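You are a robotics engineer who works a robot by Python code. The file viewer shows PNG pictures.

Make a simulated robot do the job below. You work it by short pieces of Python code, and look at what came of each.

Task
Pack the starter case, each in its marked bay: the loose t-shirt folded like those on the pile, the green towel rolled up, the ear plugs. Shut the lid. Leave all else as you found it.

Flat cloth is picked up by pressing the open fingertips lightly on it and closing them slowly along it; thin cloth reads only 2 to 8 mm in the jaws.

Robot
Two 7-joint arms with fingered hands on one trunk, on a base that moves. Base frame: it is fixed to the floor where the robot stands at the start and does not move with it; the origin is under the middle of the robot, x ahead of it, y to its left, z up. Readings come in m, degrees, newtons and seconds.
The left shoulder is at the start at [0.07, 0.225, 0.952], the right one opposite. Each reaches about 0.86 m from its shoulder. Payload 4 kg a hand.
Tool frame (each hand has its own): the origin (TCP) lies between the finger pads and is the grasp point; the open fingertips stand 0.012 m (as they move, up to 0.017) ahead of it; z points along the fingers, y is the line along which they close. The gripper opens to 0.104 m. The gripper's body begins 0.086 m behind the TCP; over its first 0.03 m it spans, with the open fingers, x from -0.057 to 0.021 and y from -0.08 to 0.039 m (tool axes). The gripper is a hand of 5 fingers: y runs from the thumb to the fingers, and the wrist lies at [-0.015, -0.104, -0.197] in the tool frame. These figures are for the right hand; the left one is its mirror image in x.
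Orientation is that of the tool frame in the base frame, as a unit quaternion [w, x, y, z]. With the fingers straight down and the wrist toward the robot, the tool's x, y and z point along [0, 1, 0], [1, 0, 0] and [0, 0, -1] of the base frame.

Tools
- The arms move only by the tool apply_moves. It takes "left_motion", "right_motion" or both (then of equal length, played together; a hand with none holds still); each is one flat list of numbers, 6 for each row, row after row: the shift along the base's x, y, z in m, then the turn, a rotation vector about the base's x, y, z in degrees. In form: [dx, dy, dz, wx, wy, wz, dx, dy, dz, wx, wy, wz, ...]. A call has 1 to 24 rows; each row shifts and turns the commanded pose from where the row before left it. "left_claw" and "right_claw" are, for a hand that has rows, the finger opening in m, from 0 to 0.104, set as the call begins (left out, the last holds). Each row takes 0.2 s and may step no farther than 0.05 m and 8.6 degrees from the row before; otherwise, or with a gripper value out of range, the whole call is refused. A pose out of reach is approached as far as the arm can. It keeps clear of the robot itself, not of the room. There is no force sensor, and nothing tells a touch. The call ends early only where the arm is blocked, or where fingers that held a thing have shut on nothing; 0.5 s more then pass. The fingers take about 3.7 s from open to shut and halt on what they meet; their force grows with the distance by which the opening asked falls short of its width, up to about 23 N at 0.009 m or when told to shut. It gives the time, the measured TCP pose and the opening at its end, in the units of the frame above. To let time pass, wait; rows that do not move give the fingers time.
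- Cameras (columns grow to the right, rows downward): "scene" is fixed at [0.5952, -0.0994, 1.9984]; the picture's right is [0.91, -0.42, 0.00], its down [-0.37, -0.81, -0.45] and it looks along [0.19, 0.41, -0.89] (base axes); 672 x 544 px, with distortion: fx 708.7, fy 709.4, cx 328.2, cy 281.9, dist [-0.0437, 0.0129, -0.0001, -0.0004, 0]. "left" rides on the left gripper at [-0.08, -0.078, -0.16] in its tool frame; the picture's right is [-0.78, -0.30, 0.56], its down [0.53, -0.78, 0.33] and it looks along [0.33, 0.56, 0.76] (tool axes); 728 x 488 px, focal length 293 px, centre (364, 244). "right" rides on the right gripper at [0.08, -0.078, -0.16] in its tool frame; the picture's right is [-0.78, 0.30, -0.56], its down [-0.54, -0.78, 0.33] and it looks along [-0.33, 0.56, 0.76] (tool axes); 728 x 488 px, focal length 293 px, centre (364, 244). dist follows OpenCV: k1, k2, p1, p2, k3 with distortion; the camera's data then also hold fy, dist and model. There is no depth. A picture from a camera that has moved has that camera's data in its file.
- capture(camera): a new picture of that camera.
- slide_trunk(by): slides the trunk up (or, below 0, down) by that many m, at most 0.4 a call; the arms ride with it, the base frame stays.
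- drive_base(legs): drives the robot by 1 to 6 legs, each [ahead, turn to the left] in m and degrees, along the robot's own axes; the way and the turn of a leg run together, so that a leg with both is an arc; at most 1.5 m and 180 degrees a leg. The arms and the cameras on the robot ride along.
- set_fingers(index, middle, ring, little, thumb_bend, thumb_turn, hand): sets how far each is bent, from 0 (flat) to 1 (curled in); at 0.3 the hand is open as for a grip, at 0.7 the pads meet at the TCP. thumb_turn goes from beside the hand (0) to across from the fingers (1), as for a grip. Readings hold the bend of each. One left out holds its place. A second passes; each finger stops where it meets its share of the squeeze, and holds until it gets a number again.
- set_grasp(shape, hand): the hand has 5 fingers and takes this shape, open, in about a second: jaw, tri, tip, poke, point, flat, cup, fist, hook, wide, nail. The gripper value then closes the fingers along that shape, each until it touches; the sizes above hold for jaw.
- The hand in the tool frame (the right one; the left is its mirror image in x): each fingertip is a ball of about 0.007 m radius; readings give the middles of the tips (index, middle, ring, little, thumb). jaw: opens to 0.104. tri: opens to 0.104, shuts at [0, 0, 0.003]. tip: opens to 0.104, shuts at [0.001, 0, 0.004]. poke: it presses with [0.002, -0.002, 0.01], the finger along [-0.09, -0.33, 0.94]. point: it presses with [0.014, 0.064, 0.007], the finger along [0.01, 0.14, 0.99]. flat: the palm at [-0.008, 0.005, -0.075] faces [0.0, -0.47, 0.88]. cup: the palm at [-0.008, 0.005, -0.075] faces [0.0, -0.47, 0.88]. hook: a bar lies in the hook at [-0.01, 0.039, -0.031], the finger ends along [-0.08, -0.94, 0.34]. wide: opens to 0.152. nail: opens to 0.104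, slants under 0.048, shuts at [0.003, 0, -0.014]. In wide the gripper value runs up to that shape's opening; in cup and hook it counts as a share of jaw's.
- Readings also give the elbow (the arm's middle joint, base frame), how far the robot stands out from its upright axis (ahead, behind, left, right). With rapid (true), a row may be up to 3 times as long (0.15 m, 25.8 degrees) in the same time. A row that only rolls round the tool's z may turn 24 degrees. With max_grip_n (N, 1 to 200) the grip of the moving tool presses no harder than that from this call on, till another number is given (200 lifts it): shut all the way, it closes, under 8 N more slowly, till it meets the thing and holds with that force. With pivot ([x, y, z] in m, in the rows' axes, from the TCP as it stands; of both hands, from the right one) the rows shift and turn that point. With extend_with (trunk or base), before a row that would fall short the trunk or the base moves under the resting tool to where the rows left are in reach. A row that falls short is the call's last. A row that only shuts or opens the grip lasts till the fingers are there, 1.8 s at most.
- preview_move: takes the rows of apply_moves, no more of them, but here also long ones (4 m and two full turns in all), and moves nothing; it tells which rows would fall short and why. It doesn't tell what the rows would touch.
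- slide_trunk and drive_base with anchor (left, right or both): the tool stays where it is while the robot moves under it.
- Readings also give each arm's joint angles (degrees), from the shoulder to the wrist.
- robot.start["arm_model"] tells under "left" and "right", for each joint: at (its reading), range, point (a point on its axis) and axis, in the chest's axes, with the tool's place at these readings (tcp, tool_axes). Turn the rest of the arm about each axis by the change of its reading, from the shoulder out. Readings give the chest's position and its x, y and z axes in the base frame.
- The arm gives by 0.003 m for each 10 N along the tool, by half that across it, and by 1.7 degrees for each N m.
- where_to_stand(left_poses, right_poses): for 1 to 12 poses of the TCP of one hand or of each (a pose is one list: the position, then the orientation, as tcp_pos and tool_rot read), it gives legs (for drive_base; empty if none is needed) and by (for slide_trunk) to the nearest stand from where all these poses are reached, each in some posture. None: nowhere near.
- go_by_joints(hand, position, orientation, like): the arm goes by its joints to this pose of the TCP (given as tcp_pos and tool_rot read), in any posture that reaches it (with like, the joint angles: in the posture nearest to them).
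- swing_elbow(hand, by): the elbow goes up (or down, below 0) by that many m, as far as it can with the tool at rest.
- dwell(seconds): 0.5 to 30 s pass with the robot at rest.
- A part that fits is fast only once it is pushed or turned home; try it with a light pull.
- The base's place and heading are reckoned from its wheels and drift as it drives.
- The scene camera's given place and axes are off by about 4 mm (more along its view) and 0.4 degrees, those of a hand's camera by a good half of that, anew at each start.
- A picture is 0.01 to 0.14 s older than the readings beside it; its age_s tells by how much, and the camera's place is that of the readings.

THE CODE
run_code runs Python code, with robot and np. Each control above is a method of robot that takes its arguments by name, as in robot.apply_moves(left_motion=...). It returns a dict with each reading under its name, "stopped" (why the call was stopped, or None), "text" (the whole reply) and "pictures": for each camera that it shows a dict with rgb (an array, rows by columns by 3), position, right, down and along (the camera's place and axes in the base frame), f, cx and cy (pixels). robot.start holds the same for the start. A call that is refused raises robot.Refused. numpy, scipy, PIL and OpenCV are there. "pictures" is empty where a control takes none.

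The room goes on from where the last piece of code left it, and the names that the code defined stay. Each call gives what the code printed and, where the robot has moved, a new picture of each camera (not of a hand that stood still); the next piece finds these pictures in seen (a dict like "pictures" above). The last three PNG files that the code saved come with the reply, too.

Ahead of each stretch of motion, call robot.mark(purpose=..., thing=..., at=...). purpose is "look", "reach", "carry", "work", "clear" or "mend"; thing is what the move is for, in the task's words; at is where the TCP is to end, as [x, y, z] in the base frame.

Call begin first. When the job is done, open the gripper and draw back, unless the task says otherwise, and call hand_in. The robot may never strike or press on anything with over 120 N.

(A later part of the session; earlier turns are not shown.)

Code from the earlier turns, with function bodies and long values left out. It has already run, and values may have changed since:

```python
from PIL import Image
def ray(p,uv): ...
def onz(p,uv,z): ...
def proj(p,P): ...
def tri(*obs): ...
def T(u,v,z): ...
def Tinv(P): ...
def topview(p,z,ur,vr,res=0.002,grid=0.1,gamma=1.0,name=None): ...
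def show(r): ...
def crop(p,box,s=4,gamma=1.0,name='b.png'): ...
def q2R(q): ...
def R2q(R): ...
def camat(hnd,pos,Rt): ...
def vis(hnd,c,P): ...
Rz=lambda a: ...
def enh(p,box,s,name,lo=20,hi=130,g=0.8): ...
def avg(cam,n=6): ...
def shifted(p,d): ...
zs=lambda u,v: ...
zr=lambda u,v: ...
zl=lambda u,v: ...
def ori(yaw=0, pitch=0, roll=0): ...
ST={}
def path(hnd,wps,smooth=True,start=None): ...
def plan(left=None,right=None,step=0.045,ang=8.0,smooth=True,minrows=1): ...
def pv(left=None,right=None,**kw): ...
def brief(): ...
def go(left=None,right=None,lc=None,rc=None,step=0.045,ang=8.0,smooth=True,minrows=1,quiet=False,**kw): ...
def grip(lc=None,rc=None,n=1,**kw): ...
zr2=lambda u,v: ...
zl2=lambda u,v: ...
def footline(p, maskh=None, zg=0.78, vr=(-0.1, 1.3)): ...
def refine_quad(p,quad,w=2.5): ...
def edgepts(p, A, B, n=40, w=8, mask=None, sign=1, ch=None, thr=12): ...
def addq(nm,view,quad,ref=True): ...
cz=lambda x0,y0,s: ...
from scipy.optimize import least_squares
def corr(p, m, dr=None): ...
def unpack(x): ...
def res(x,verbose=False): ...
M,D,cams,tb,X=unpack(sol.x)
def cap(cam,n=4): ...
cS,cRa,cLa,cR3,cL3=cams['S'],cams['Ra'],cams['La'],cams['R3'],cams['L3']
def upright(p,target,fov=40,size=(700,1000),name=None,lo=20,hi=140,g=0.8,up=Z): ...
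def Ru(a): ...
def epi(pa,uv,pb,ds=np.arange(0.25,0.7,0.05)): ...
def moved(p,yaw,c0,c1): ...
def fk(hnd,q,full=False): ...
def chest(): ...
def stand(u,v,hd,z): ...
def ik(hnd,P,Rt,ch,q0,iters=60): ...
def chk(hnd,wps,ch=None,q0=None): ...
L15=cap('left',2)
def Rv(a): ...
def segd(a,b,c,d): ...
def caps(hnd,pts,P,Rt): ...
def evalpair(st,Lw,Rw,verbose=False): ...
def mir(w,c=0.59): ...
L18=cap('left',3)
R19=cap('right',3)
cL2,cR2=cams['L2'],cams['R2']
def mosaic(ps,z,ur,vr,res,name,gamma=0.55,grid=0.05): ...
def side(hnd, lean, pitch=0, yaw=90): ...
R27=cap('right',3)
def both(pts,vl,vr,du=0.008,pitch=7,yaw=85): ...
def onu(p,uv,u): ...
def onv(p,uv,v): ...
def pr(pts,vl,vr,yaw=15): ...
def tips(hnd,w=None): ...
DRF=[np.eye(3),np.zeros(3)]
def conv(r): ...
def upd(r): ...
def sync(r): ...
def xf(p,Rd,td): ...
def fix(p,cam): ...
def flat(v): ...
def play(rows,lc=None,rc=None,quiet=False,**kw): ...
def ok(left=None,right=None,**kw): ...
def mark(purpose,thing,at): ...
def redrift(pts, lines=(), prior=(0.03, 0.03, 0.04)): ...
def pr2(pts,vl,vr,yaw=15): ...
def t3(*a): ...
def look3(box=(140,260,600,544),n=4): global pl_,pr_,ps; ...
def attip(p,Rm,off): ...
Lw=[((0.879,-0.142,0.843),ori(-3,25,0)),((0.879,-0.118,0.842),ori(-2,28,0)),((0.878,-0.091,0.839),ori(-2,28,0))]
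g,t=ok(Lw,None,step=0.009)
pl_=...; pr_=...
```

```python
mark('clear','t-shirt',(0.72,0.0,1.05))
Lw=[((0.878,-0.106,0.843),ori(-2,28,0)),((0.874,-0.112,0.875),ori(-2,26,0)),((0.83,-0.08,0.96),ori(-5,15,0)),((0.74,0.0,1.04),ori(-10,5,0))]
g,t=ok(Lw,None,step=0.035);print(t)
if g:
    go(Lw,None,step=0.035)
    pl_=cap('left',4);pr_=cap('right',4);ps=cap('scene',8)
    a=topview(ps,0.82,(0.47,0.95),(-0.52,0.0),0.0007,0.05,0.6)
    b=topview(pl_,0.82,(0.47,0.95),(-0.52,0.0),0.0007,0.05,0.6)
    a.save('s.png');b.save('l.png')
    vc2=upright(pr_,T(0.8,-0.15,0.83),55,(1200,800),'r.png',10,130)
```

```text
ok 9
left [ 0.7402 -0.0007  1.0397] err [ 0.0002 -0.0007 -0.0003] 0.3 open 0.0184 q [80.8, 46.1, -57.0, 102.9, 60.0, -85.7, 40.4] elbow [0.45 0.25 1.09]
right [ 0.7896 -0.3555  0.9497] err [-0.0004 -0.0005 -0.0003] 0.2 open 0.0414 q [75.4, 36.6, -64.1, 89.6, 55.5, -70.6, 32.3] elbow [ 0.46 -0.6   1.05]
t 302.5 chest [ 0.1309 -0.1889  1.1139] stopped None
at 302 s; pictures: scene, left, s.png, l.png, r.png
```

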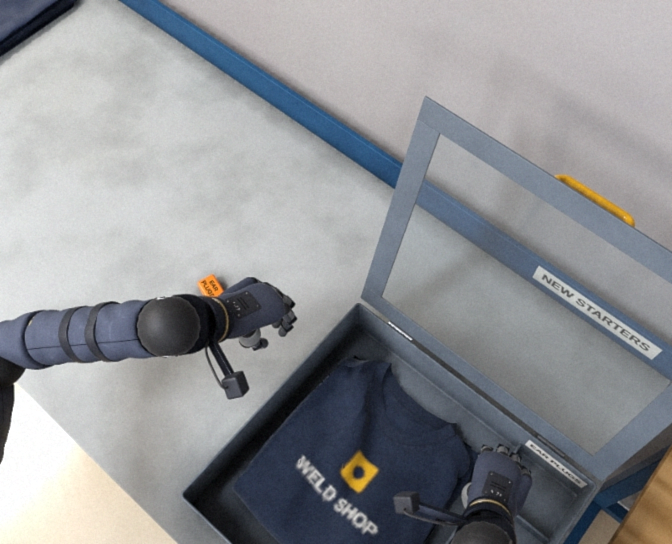

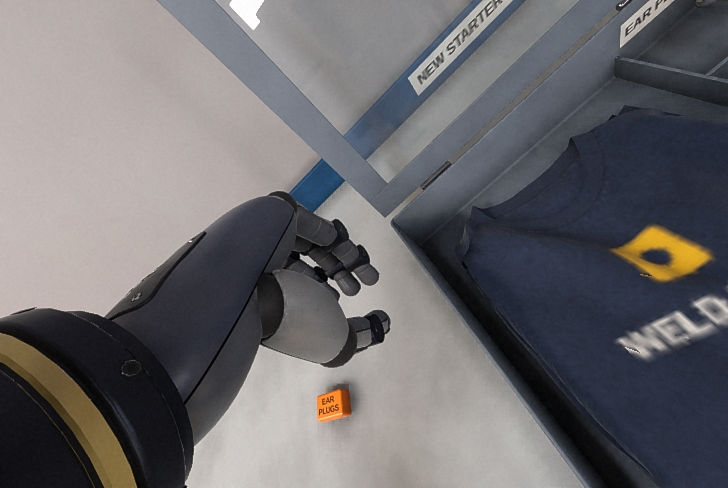

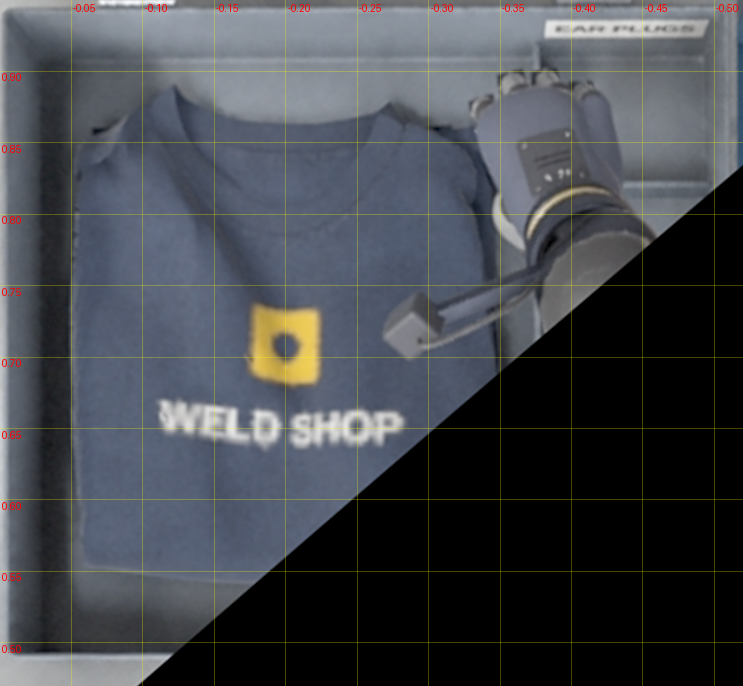

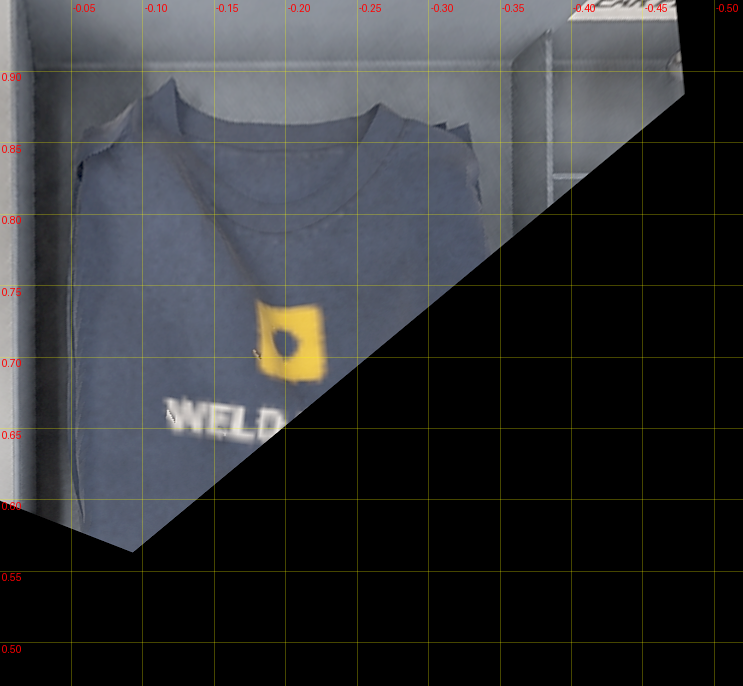

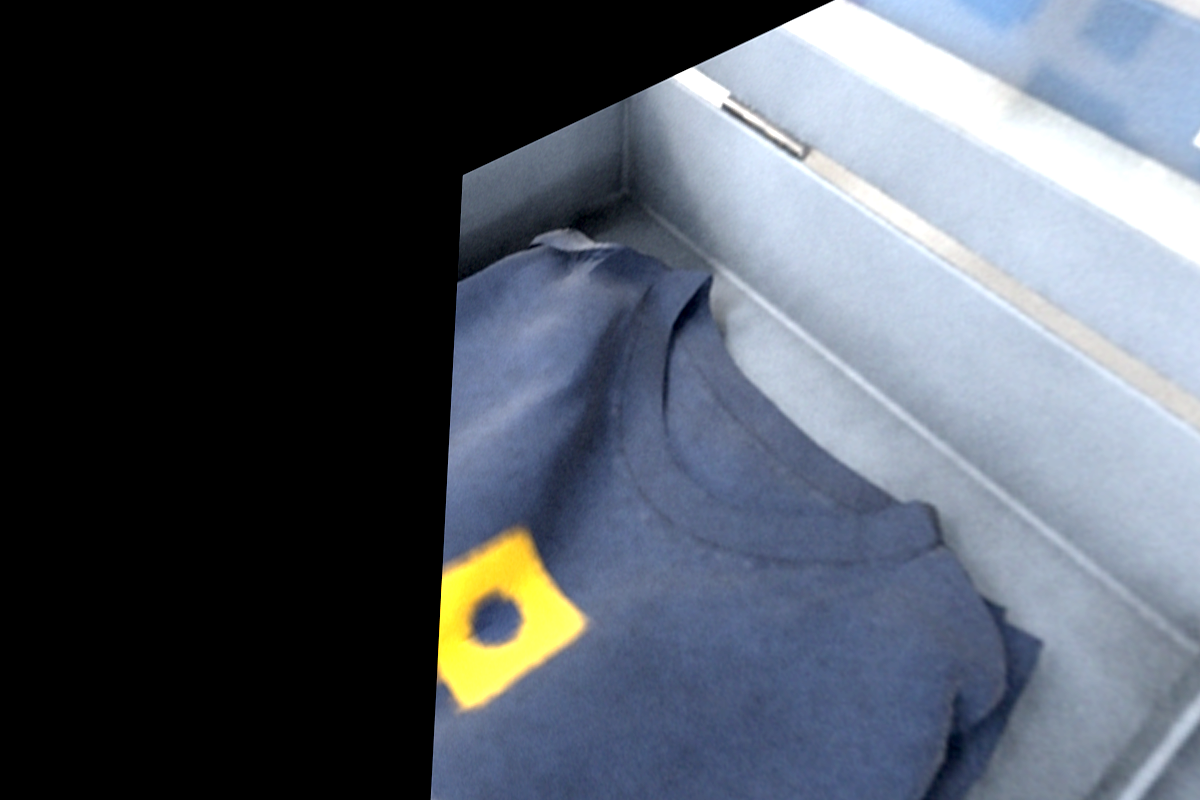

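```python
for px in [(460,282),(500,260),(540,245),(565,230)]:
    print(px,[Tinv(onv(vc2,px,v)).round(3).tolist() for v in(-0.06,-0.08,-0.10)])
# dense stereo by plane sweep, left hand cam vs scene
from scipy.ndimage import gaussian_filter as gf
def zs(p,q,pt,half=0.02,zr=np.arange(0.80,0.87,0.002)):
    best=[]
    for z in zr:
        A=np.array(topview(p,z,(pt[0]-half,pt[0]+half),(pt[1]-half,pt[1]+half),0.001,0)).astype(float).mean(2)
        B=np.array(topview(q,z,(pt[0]-half,pt[0]+half),(pt[1]-half,pt[1]+half),0.001,0)).astype(float).mean(2)
        A=gf(A,1.2);B=gf(B,0.5);A-=A.mean();B-=B.mean();best.append((A*B).sum()/np.sqrt((A*A).sum()*(B*B).sum()+1e-9))
    i=int(np.argmax(best));return round(zr[i],3),round(best[i],2)
for pt in [(0.655,-0.125),(0.655,-0.16),(0.71,-0.2),(0.735,-0.18),(0.8,-0.2),(0.86,-0.27),(0.87,-0.12),(0.845,-0.07)]:
    print(pt,zs(pl_,ps,pt),zs(pr_,ps,pt))
upright(pl_,T(0.72,-0.12,0.83),55,(1200,900),'l.png',10,130);upright(pr_,T(0.7,-0.28,0.83),75,(1200,900),'r.png',10,130);
```

```text
(460, 282) [[0.787, -0.06, 0.838], [0.778, -0.08, 0.86], [0.769, -0.1, 0.882]]
(500, 260) [[0.81, -0.06, 0.838], [0.799, -0.08, 0.86], [0.788, -0.1, 0.882]]
(540, 245) [[0.833, -0.06, 0.834], [0.82, -0.08, 0.857], [0.808, -0.1, 0.879]]
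(565, 230) [[0.849, -0.06, 0.835], [0.835, -0.08, 0.858], [0.821, -0.1, 0.88]]
(0.655, -0.125) (np.float64(0.834), np.float64(0.95)) (np.float64(0.8), np.float64(0.0))
(0.655, -0.16) (np.float64(0.83), np.float64(0.91)) (np.float64(0.8), np.float64(0.0))
(0.71, -0.2) (np.float64(0.822), np.float64(0.88)) (np.float64(0.816), np.float64(0.71))
(0.735, -0.18) (np.float64(0.83), np.float64(0.95)) (np.float64(0.832), np.float64(0.89))
(0.8, -0.2) (np.float64(0.814), np.float64(0.63)) (np.float64(0.838), np.float64(0.71))
(0.86, -0.27) (np.float64(0.836), np.float64(0.46)) (np.float64(0.82), np.float64(0.87))
(0.87, -0.12) (np.float64(0.816), np.float64(0.85)) (np.float64(0.868), np.float64(0.81))
(0.845, -0.07) (np.float64(0.862), np.float64(0.56)) (np.float64(0.844), np.float64(0.43))
at 302 s; pictures: l.png, r.png
```

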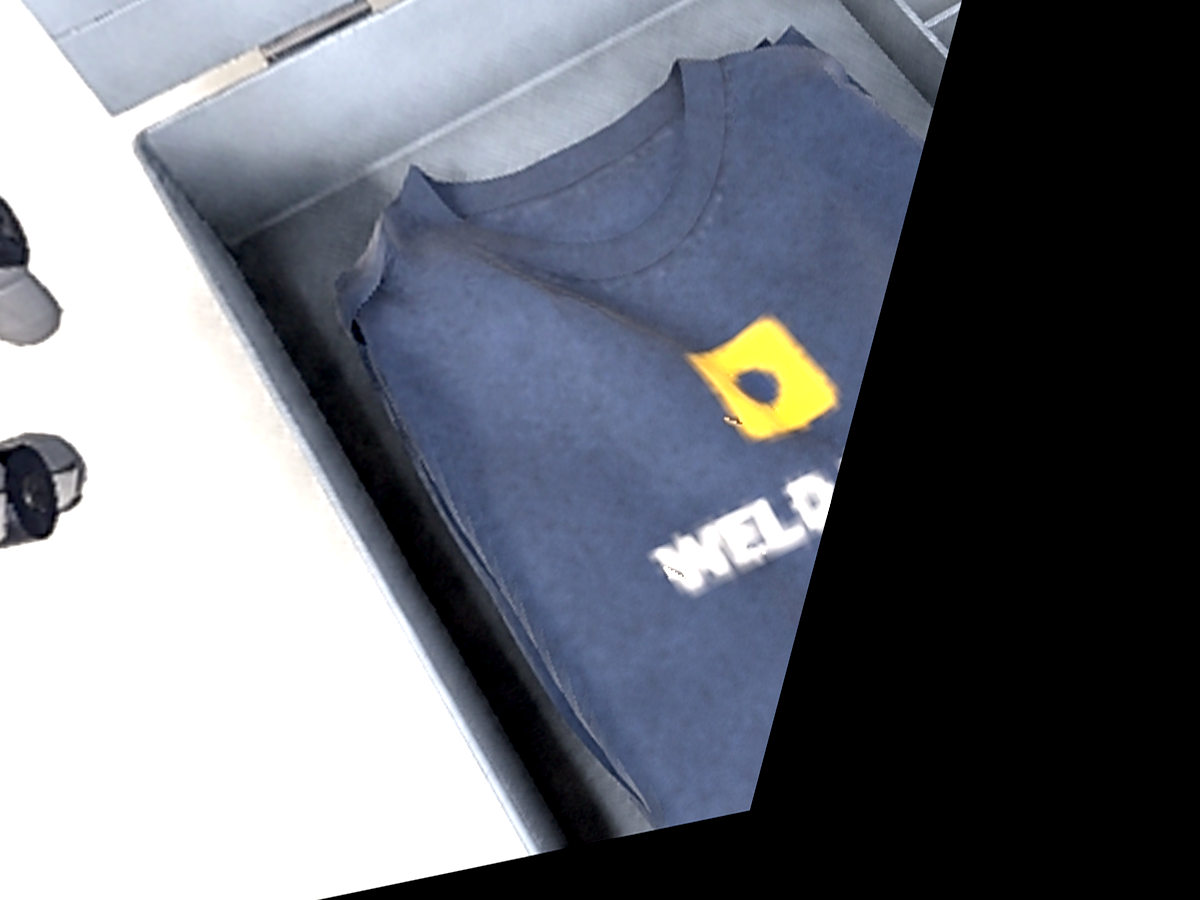

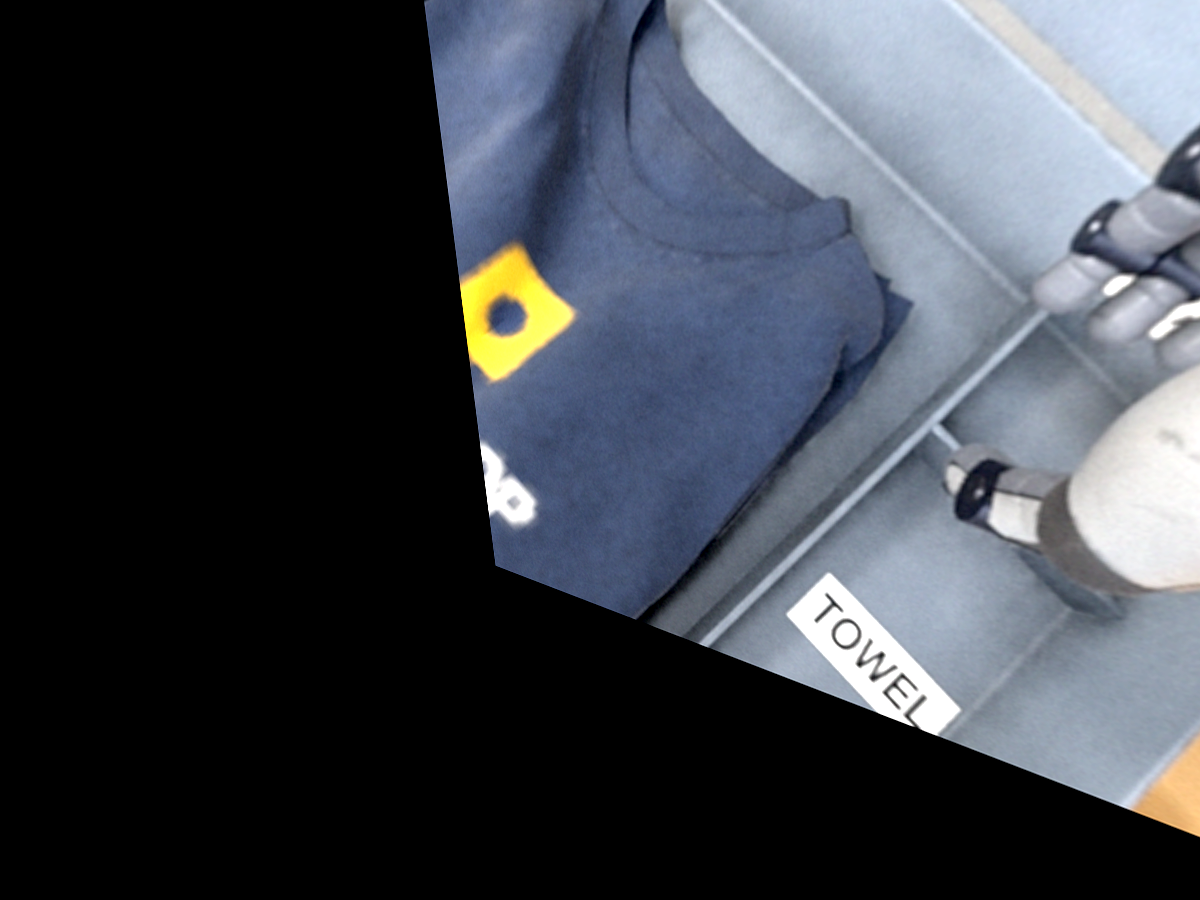

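```python
print(list(cams.keys()) if isinstance(cams,dict) else len(cams))
cands=[(k,v) for k,v in list(globals().items()) if isinstance(v,dict) and 'rgb' in v and 'position' in v and v['rgb'].shape[1]==728]
if isinstance(cams,dict): cands+=[('cams.'+str(k),v) for k,v in cams.items() if isinstance(v,dict) and 'rgb' in v and v['rgb'].shape[1]==728]
tw=T(0.64,1.12,0.82)
for k,v in cands:
    q=proj(v,tw[None])[0]
    if np.all(np.isfinite(q)) and 0<q[0]<728 and 0<q[1]<488: print(k,q.round(0),Tinv(v['position']).round(2),round(np.linalg.norm(v['position']-tw),2))
print(DRF)
```

```text
['S', 'L0', 'R0', 'R1', 'L2', 'R2', 'L3', 'R3', 'La', 'Ra']
cL3 [405. 388.] [0.56 0.83 1.42] 0.68
R10 [322. 466.] [0.7  0.28 1.3 ] 0.97
L15 [196. 425.] [0.33 0.75 1.05] 0.53
Lq [171. 471.] [0.24 0.65 0.69] 0.63
L18 [183. 362.] [0.42 0.83 1.  ] 0.4
L19 [186. 354.] [0.42 0.84 1.  ] 0.4
R19 [19. 93.] [0.71 0.7  1.22] 0.59
cL2 [498. 215.] [0.36 1.   1.42] 0.68
cR2 [ 84. 122.] [0.55 0.7  1.39] 0.71
R27 [390.  90.] [0.64 0.52 1.14] 0.68
R30 [387. 110.] [0.27 0.39 0.9 ] 0.82
R31 [284. 131.] [0.16 0.39 0.85] 0.88
L32 [214. 438.] [0.18 0.65 0.61] 0.69
cams.R1 [401. 153.] [0.18 0.4  1.39] 1.02
cams.L2 [498. 215.] [0.36 1.   1.42] 0.68
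cams.R2 [ 84. 122.] [0.55 0.7  1.39] 0.71
cams.L3 [405. 388.] [0.56 0.83 1.42] 0.68
[array([[ 0.9999,  0.0168,  0.    ],
       [-0.0168,  0.9999,  0.    ],
       [ 0.    ,  0.    ,  1.    ]]), array([0.0054, 0.0112, 0.    ])]
at 302 s; pictures: none, as the robot has not moved
```

```python
ims=[]
for p in (cL3,cL2,L18,R19,L15,R27):
    d=np.linalg.norm(p['position']-tw)
    ims.append(upright(p,tw,np.degrees(2*np.arctan(0.17/d)),(660,500),None,10,200)['rgb'])
Image.fromarray(np.vstack([np.hstack(ims[:2]),np.hstack(ims[2:4]),np.hstack(ims[4:])])).save('s.png')
a=topview(cL3,0.803,(0.43,0.9),(0.95,1.35),0.0007,0.05,0.7);b=topview(cL2,0.803,(0.43,0.9),(0.95,1.35),0.0007,0.05,0.7)
Image.fromarray(np.hstack([np.array(a),np.array(b)])).save('l.png')
```

```text
at 302 s; pictures: s.png, l.png
```

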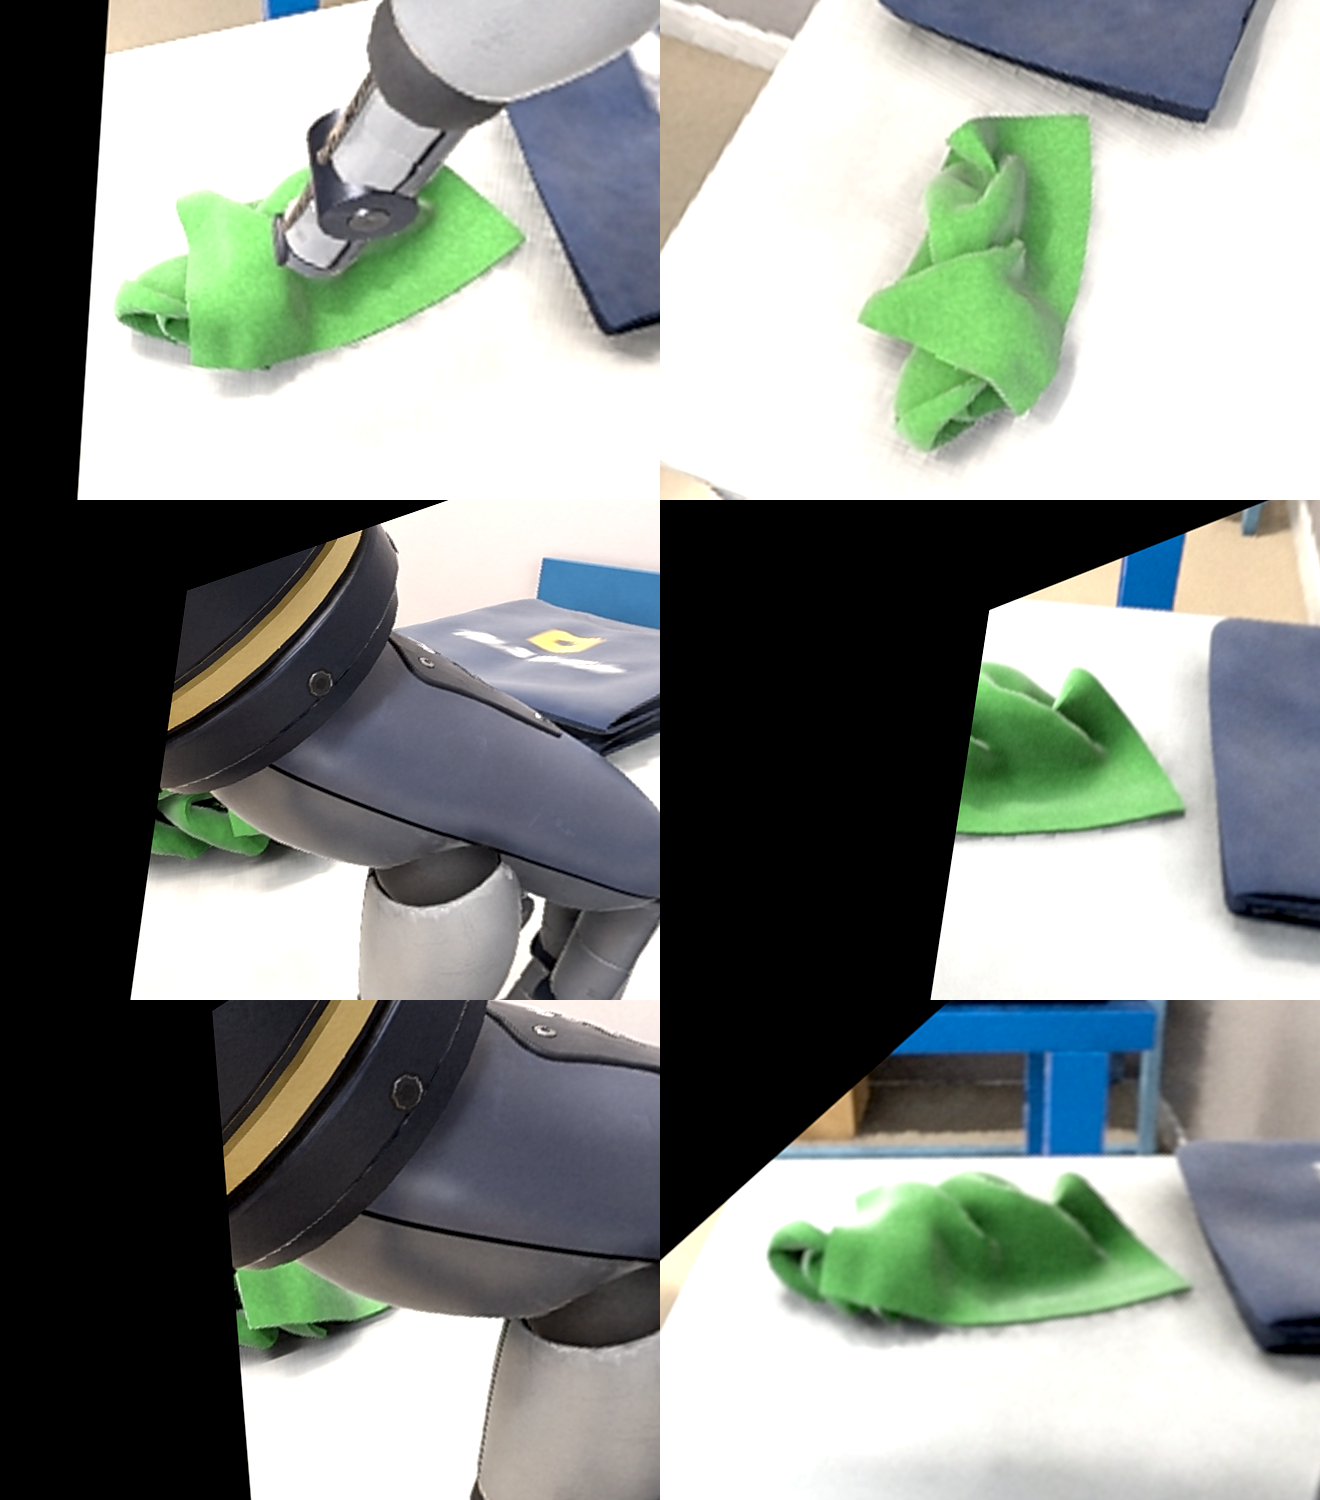

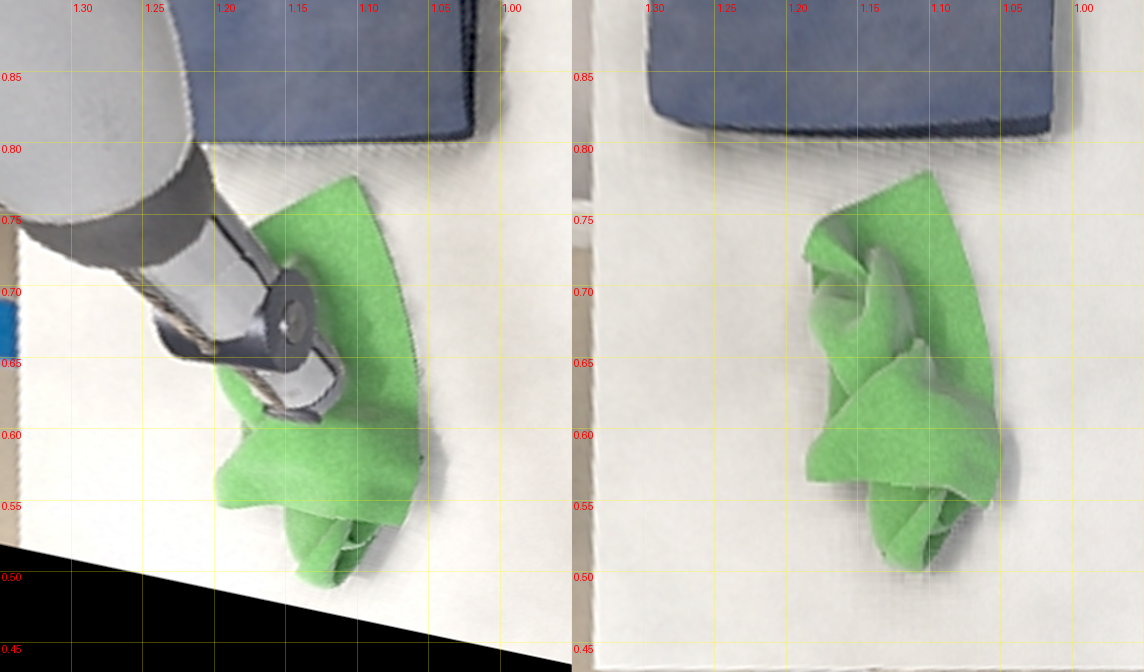

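```python
print('B',t3((cL2,proj(cL2,T(0.544,1.058,0.803)[None])[0]),(cL3,proj(cL3,T(0.531,1.07,0.803)[None])[0])))
print('C',t3((cL2,proj(cL2,T(0.565,1.186,0.803)[None])[0]),(cL3,proj(cL3,T(0.546,1.198,0.803)[None])[0])))
Lw=[((0.53,1.02,0.95),ori(78,15)),((0.55,1.065,0.84),ori(80,20)),((0.53,1.0,1.3),ori(75,25))]
Rw=[((0.77,1.05,0.95),ori(105,10)),((0.75,1.115,0.812),ori(105,0)),((0.76,1.02,1.3),ori(110,25))]
for st in [(0.16,0.62,45,1.25),(0.2,0.65,55,1.25),(0.2,0.7,60,1.25),(0.22,0.68,65,1.25),(0.25,0.65,70,1.25),(0.2,0.7,50,1.25),(0.2,0.7,60,1.32),(0.24,0.66,60,1.3)]:
    print(st,evalpair(st,Lw,Rw))
evalpair((0.22,0.66,60,1.27),Lw,Rw,True)
print(robot.start['text'][:1500])
```

```text
B (array([0.5327, 1.0548, 0.8409]), [0.0003, 0.0003])
C (array([0.548 , 1.1709, 0.8505]), [0.0013, 0.0013])
(0.16, 0.62, 45, 1.25) (np.float64(0.1), np.float64(0.018), np.float64(0.641))
(0.2, 0.65, 55, 1.25) (np.float64(0.154), np.float64(0.066), np.float64(0.621))
(0.2, 0.7, 60, 1.25) (np.float64(0.22), np.float64(0.067), np.float64(0.571))
(0.22, 0.68, 65, 1.25) (np.float64(0.207), np.float64(0.067), np.float64(0.556))
(0.25, 0.65, 70, 1.25) (np.float64(0.141), np.float64(0.067), np.float64(0.544))
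(0.2, 0.7, 50, 1.25) (np.float64(0.185), np.float64(0.067), np.float64(0.604))
(0.2, 0.7, 60, 1.32) (np.float64(0.171), np.float64(0.067), np.float64(0.603))
(0.24, 0.66, 60, 1.3) (np.float64(0.142), np.float64(0.067), np.float64(0.597))
[  18.  -16.  -55.   97.  -44. -100.   59.] [ 64.  58. -78.  83. 104. -36. -36.] 0.0 0.0 0.08 [0.2  0.87 0.98] [0.77 0.62 1.19]
[ 20. -13. -57.  75. -46. -84.  78.] [ 59.  33. -79.  51.  99. -38. -42.] 0.0 0.0 0.067 [0.2  0.89 0.97] [0.72 0.74 1.12]
[  59.  -20.  -40.  104.  -57. -112.   16.] [ 88.  65. -58.  88. 115. -64. -26.] 0.164 0.0 0.099 [0.3  1.   1.12] [0.78 0.6  1.28]
time: 0.0
left_tcp_pos: [0.4993, 0.3713, 1.264]
left_tool_rot: [0.0, 0.707, 0.707, 0.0]
left_opening: 0.1037
left_shape: jaw
left_bend: [0.3, 0.3, 0.3, 0.3, 0.3, 0.97]
left_fingertips: [[-0.0066, 0.0579, 0.0025], [0.0111, 0.0596, 0.0031], [0.0282, 0.06, -0.0001], [0.0435, 0.0567, -0.0187], [0.0, -0.059, 0.0021]]
left_joint angles: [155.8, 28.8, -120.8, 32.8, 116.7, -102.7, 0.1]
left_elbow: [0.201, 0.369, 1.219]
right_tcp_pos: [0.508, -0.1467, 1.2279]
right_tool_rot: [-0.001, 0.708, 0.706, 0.001]
right_opening: 0.1037
right_shape: jaw
right_bend: [0.3, 0.3, 0.3, 0.3, 0.3, 0.97]
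right_fingertips: [[0.0053, 0.0575, 0.0027], [-0.0107, 0.0583, 0.0037], [-0.0282, 0.0584, 0.0], [-0.0428, 0.0571, -0.019], [0.0, -0.0581, 0.002]]
right_joint angles: [152.2, 20.3, -106.0, 56.7, 113.4, -97.4, 34.8]
right_elbow: [0.223, -0.321, 1.229]
trunk travel left (down, up): [-0.447, 0.493]
robot x, y, heading: [0.0004, 0.0002, -0.1]
stands out: [0.58, 0.27, 0.45, 0.4]
chest position: [0.0002, 0.0001, 0.9519]
chest axes: [[1.0, 0.0, -0.0001], [0.0, 1.0, -0.0001], [0.0001, 0.0001, 1.0]]
at 302 s; pictures: none, as the robot has not moved
```

```python
def rel(w,frm,to):
    # a waypoint given for stand frm, as it is while the robot is at stand to
    (u,v,z),Rm=w;a=np.radians(to[2]-frm[2]);du,dv=u-frm[0],v-frm[1]
    return ((to[0]+du*np.cos(a)-dv*np.sin(a),to[1]+du*np.sin(a)+dv*np.cos(a),z+to[3]-frm[3]),Rz(to[2]-frm[2])@Rm)
def here():
    c=Tinv(np.array(ST['chest position']));return (c[0],c[1],ST['robot x, y, heading'][2]-24.8,c[2])
S1=(0.19,0.66,55,1.21)
Lh=((0.52,1.08,1.02),ori(72,10));Rh=((0.76,1.04,1.02),ori(100,5))
Lw=[Lh,((0.55,1.065,0.84),ori(78,20))];Rw=[Rh,((0.745,1.11,0.812),ori(102,0))]
for S in (S1,(0.19,0.66,55,1.15),(0.18,0.64,60,1.18),(0.19,0.63,62,1.2)): print(S,evalpair(S,Lw,Rw,True))
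print(here())
```

```text
[  91.    9.  -94.  103.   46. -102.  107.] [ 79.  53. -74.  83.  96. -56. -20.] 0.0 0.0 0.073 [0.21 1.13 1.22] [0.74 0.62 1.18]
[  65.   -3. -102.   82.   15. -102.  115.] [ 64.  30. -76.  51.  94. -45. -38.] 0.0 0.0 0.063 [0.25 1.07 1.07] [0.69 0.72 1.09]
(0.19, 0.66, 55, 1.21) (np.float64(0.0), np.float64(0.063), np.float64(0.595))
[ 103.    9.  -95.  102.   57. -100.  107.] [ 85.  52. -72.  82.  97. -63. -18.] 0.0 0.0 0.073 [0.21 1.13 1.22] [0.74 0.63 1.14]
[  67.   -2.  -95.   89.   14. -108.  108.] [ 69.  34. -76.  59.  92. -50. -30.] 0.0 0.0 0.063 [0.24 1.08 1.02] [0.7  0.71 1.05]
(0.19, 0.66, 55, 1.15) (np.float64(0.0), np.float64(0.063), np.float64(0.577))
[  89.    3.  -86.   94.   43. -102.   96.] [ 82.  57. -72.  81.  97. -60. -20.] 0.0 0.0 0.073 [0.19 1.1  1.18] [0.74 0.62 1.16]
[  70.   -9. -102.   77.   18.  -98.  111.] [ 66.  36. -75.  54.  95. -47. -35.] 0.0 0.0 0.063 [0.23 1.04 1.06] [0.69 0.72 1.07]
(0.18, 0.64, 60, 1.18) (np.float64(0.0), np.float64(0.063), np.float64(0.588))
[  82.    2.  -83.   94.   35. -103.   92.] [ 79.  59. -73.  84.  96. -57. -18.] 0.0 0.0 0.073 [0.18 1.08 1.16] [0.75 0.62 1.17]
[  65.   -9. -100.   75.   13.  -95.  108.] [ 64.  37. -75.  54.  95. -44. -34.] 0.0 0.0 0.063 [0.22 1.02 1.06] [0.7  0.72 1.08]
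(0.19, 0.63, 62, 1.2) (np.float64(0.0), np.float64(0.063), np.float64(0.588))
(np.float64(0.13090278462703808), np.float64(-0.18892566299307295), np.float64(-1.3619879375539696), np.float64(1.1138999999999997))
at 302 s; pictures: none, as the robot has not moved
```

```python
S1=(0.19,0.65,56,1.2)
Lh=((0.50,1.06,1.03),ori(62,12));Rh=((0.75,1.02,1.03),ori(95,8))
mark('reach','green towel',Rh[0])
r=robot.slide_trunk(by=0.086);sync(r);brief()
H=here();Lw=[rel(Lh,S1,H)];Rw=[rel(Rh,S1,H)];print(np.round(Lw[0][0],3),np.round(Rw[0][0],3))
print(ok(Lw,Rw))
def simlegs(H,legs):
    u,v,h=H[:3]
    for d,a in legs:
        th_=np.radians(a);ch=d if abs(th_)<1e-6 else d*np.sin(th_/2)/(th_/2)
        u+=ch*np.cos(np.radians(h+a/2));v+=ch*np.sin(np.radians(h+a/2));h+=a
    return np.array([u,v,h])
s=least_squares(lambda x:(simlegs(H,[[0,x[0]],[x[1],0],[0.25,S1[2]-H[2]-x[0]]])-S1[:3])[:2],[90,0.6])
legs=[[0,float(s.x[0])],[float(s.x[1]),0],[0.25,float(S1[2]-H[2]-s.x[0])]];print(legs,simlegs(H,legs))
```

```text
left [ 0.7406 -0.0003  1.1249] err [0. 0. 0.] 0.0 open 0.0184 q [81.0, 46.2, -57.3, 102.8, 60.2, -85.7, 40.4] elbow [0.45 0.25 1.17]
right [ 0.7899 -0.3548  1.0348] err [0. 0. 0.] 0.0 open 0.0414 q [75.9, 36.7, -64.9, 89.5, 55.9, -70.2, 32.6] elbow [ 0.46 -0.61  1.14]
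t 304.0 chest [ 0.1311 -0.1886  1.199 ] stopped None
[ 0.644 -0.228  1.029] [ 0.745 -0.461  1.029]
(True, 'ok 6')
[[0, 92.39868271005916], [0.602654130203403, 0], [0.25, -35.03669477250519]] [ 0.19  0.65 56.  ]
at 304 s; pictures: scene, right, left
```

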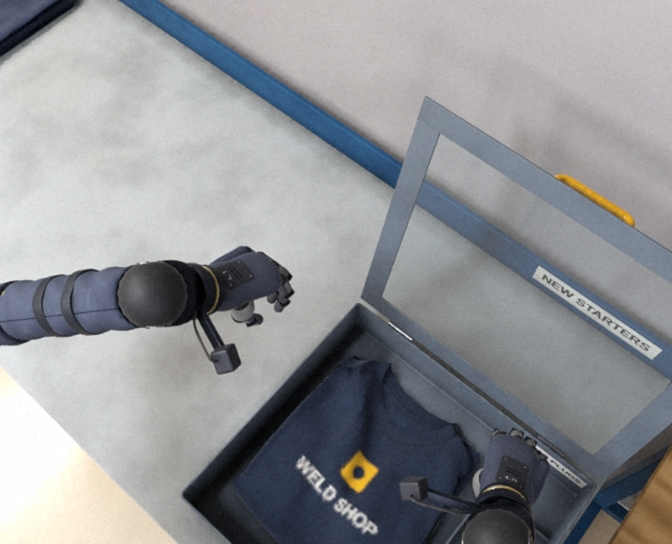

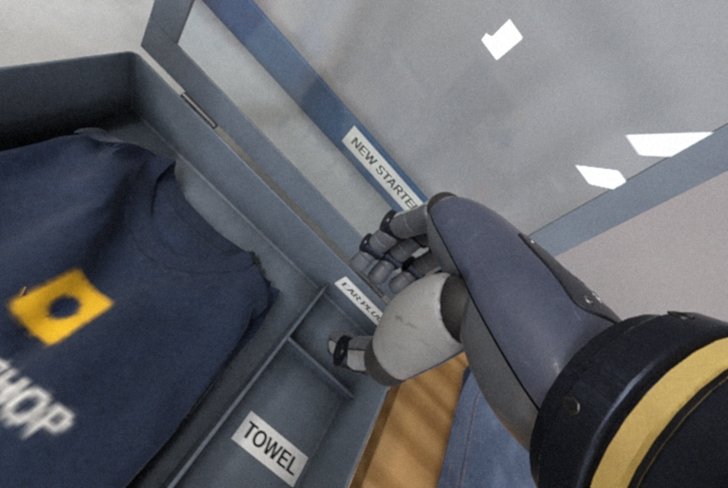

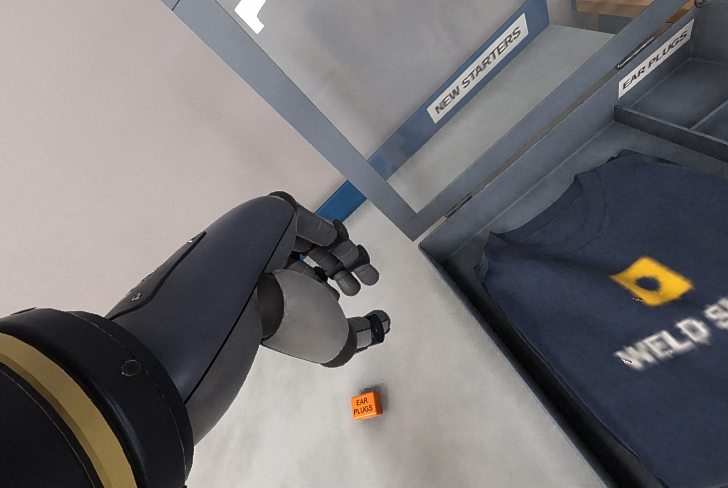

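```python
go(Lw,Rw,lc=0.04)
L40=cap('left',3);R40=cap('right',3)
r=robot.drive_base(legs=legs);sync(r);brief();print(here())
pl_=cap('left',6);pr_=cap('right',6);ps=cap('scene',4)
enh(pl_,(0,0,728,488),2,'l.png',10,220);enh(pr_,(0,0,728,488),2,'r.png',10,220)
a=topview(pl_,0.803,(0.40,1.22),(0.9,1.4),0.001,0.05,0.7);b=topview(pr_,0.803,(0.40,1.22),(0.9,1.4),0.001,0.05,0.7);c=topview(cL2,0.803,(0.40,1.22),(0.9,1.4),0.001,0.05,0.7)
Image.fromarray(np.hstack([np.array(a),np.array(b),np.array(c)])).save('s.png')
```

```text
left [ 0.6426 -0.2287  1.0299] err [-0.0009 -0.0002  0.0009] 0.5 open 0.0398 q [76.8, 12.4, -77.3, 112.3, 30.7, -108.8, 88.0] elbow [0.53 0.08 1.13]
right [ 0.7439 -0.4618  1.03  ] err [-0.0007 -0.0012  0.001 ] 0.1 open 0.0414 q [67.9, 55.4, -56.7, 91.4, 84.5, -60.3, -9.3] elbow [ 0.38 -0.68  1.14]
t 306.4 chest [ 0.1305 -0.1884  1.201 ] stopped None
left [0.4617 1.0695 1.0292] err [0. 0. 0.] 0.0 open 0.0398 q [76.6, 12.3, -77.2, 112.2, 30.6, -108.9, 87.8] elbow [0.14 1.12 1.13]
right [0.7136 1.0393 1.0292] err [0. 0. 0.] 0.0 open 0.0414 q [67.8, 55.4, -56.6, 91.4, 84.4, -60.3, -9.3] elbow [0.72 0.61 1.13]
t 315.8 chest [0.168  0.6481 1.201 ] stopped None
(np.float64(0.1680100747981797), np.float64(0.6481449487334136), np.float64(58.23801206244603), np.float64(1.2009999999999998))
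at 316 s; pictures: scene, right, left, l.png, r.png, s.png
```

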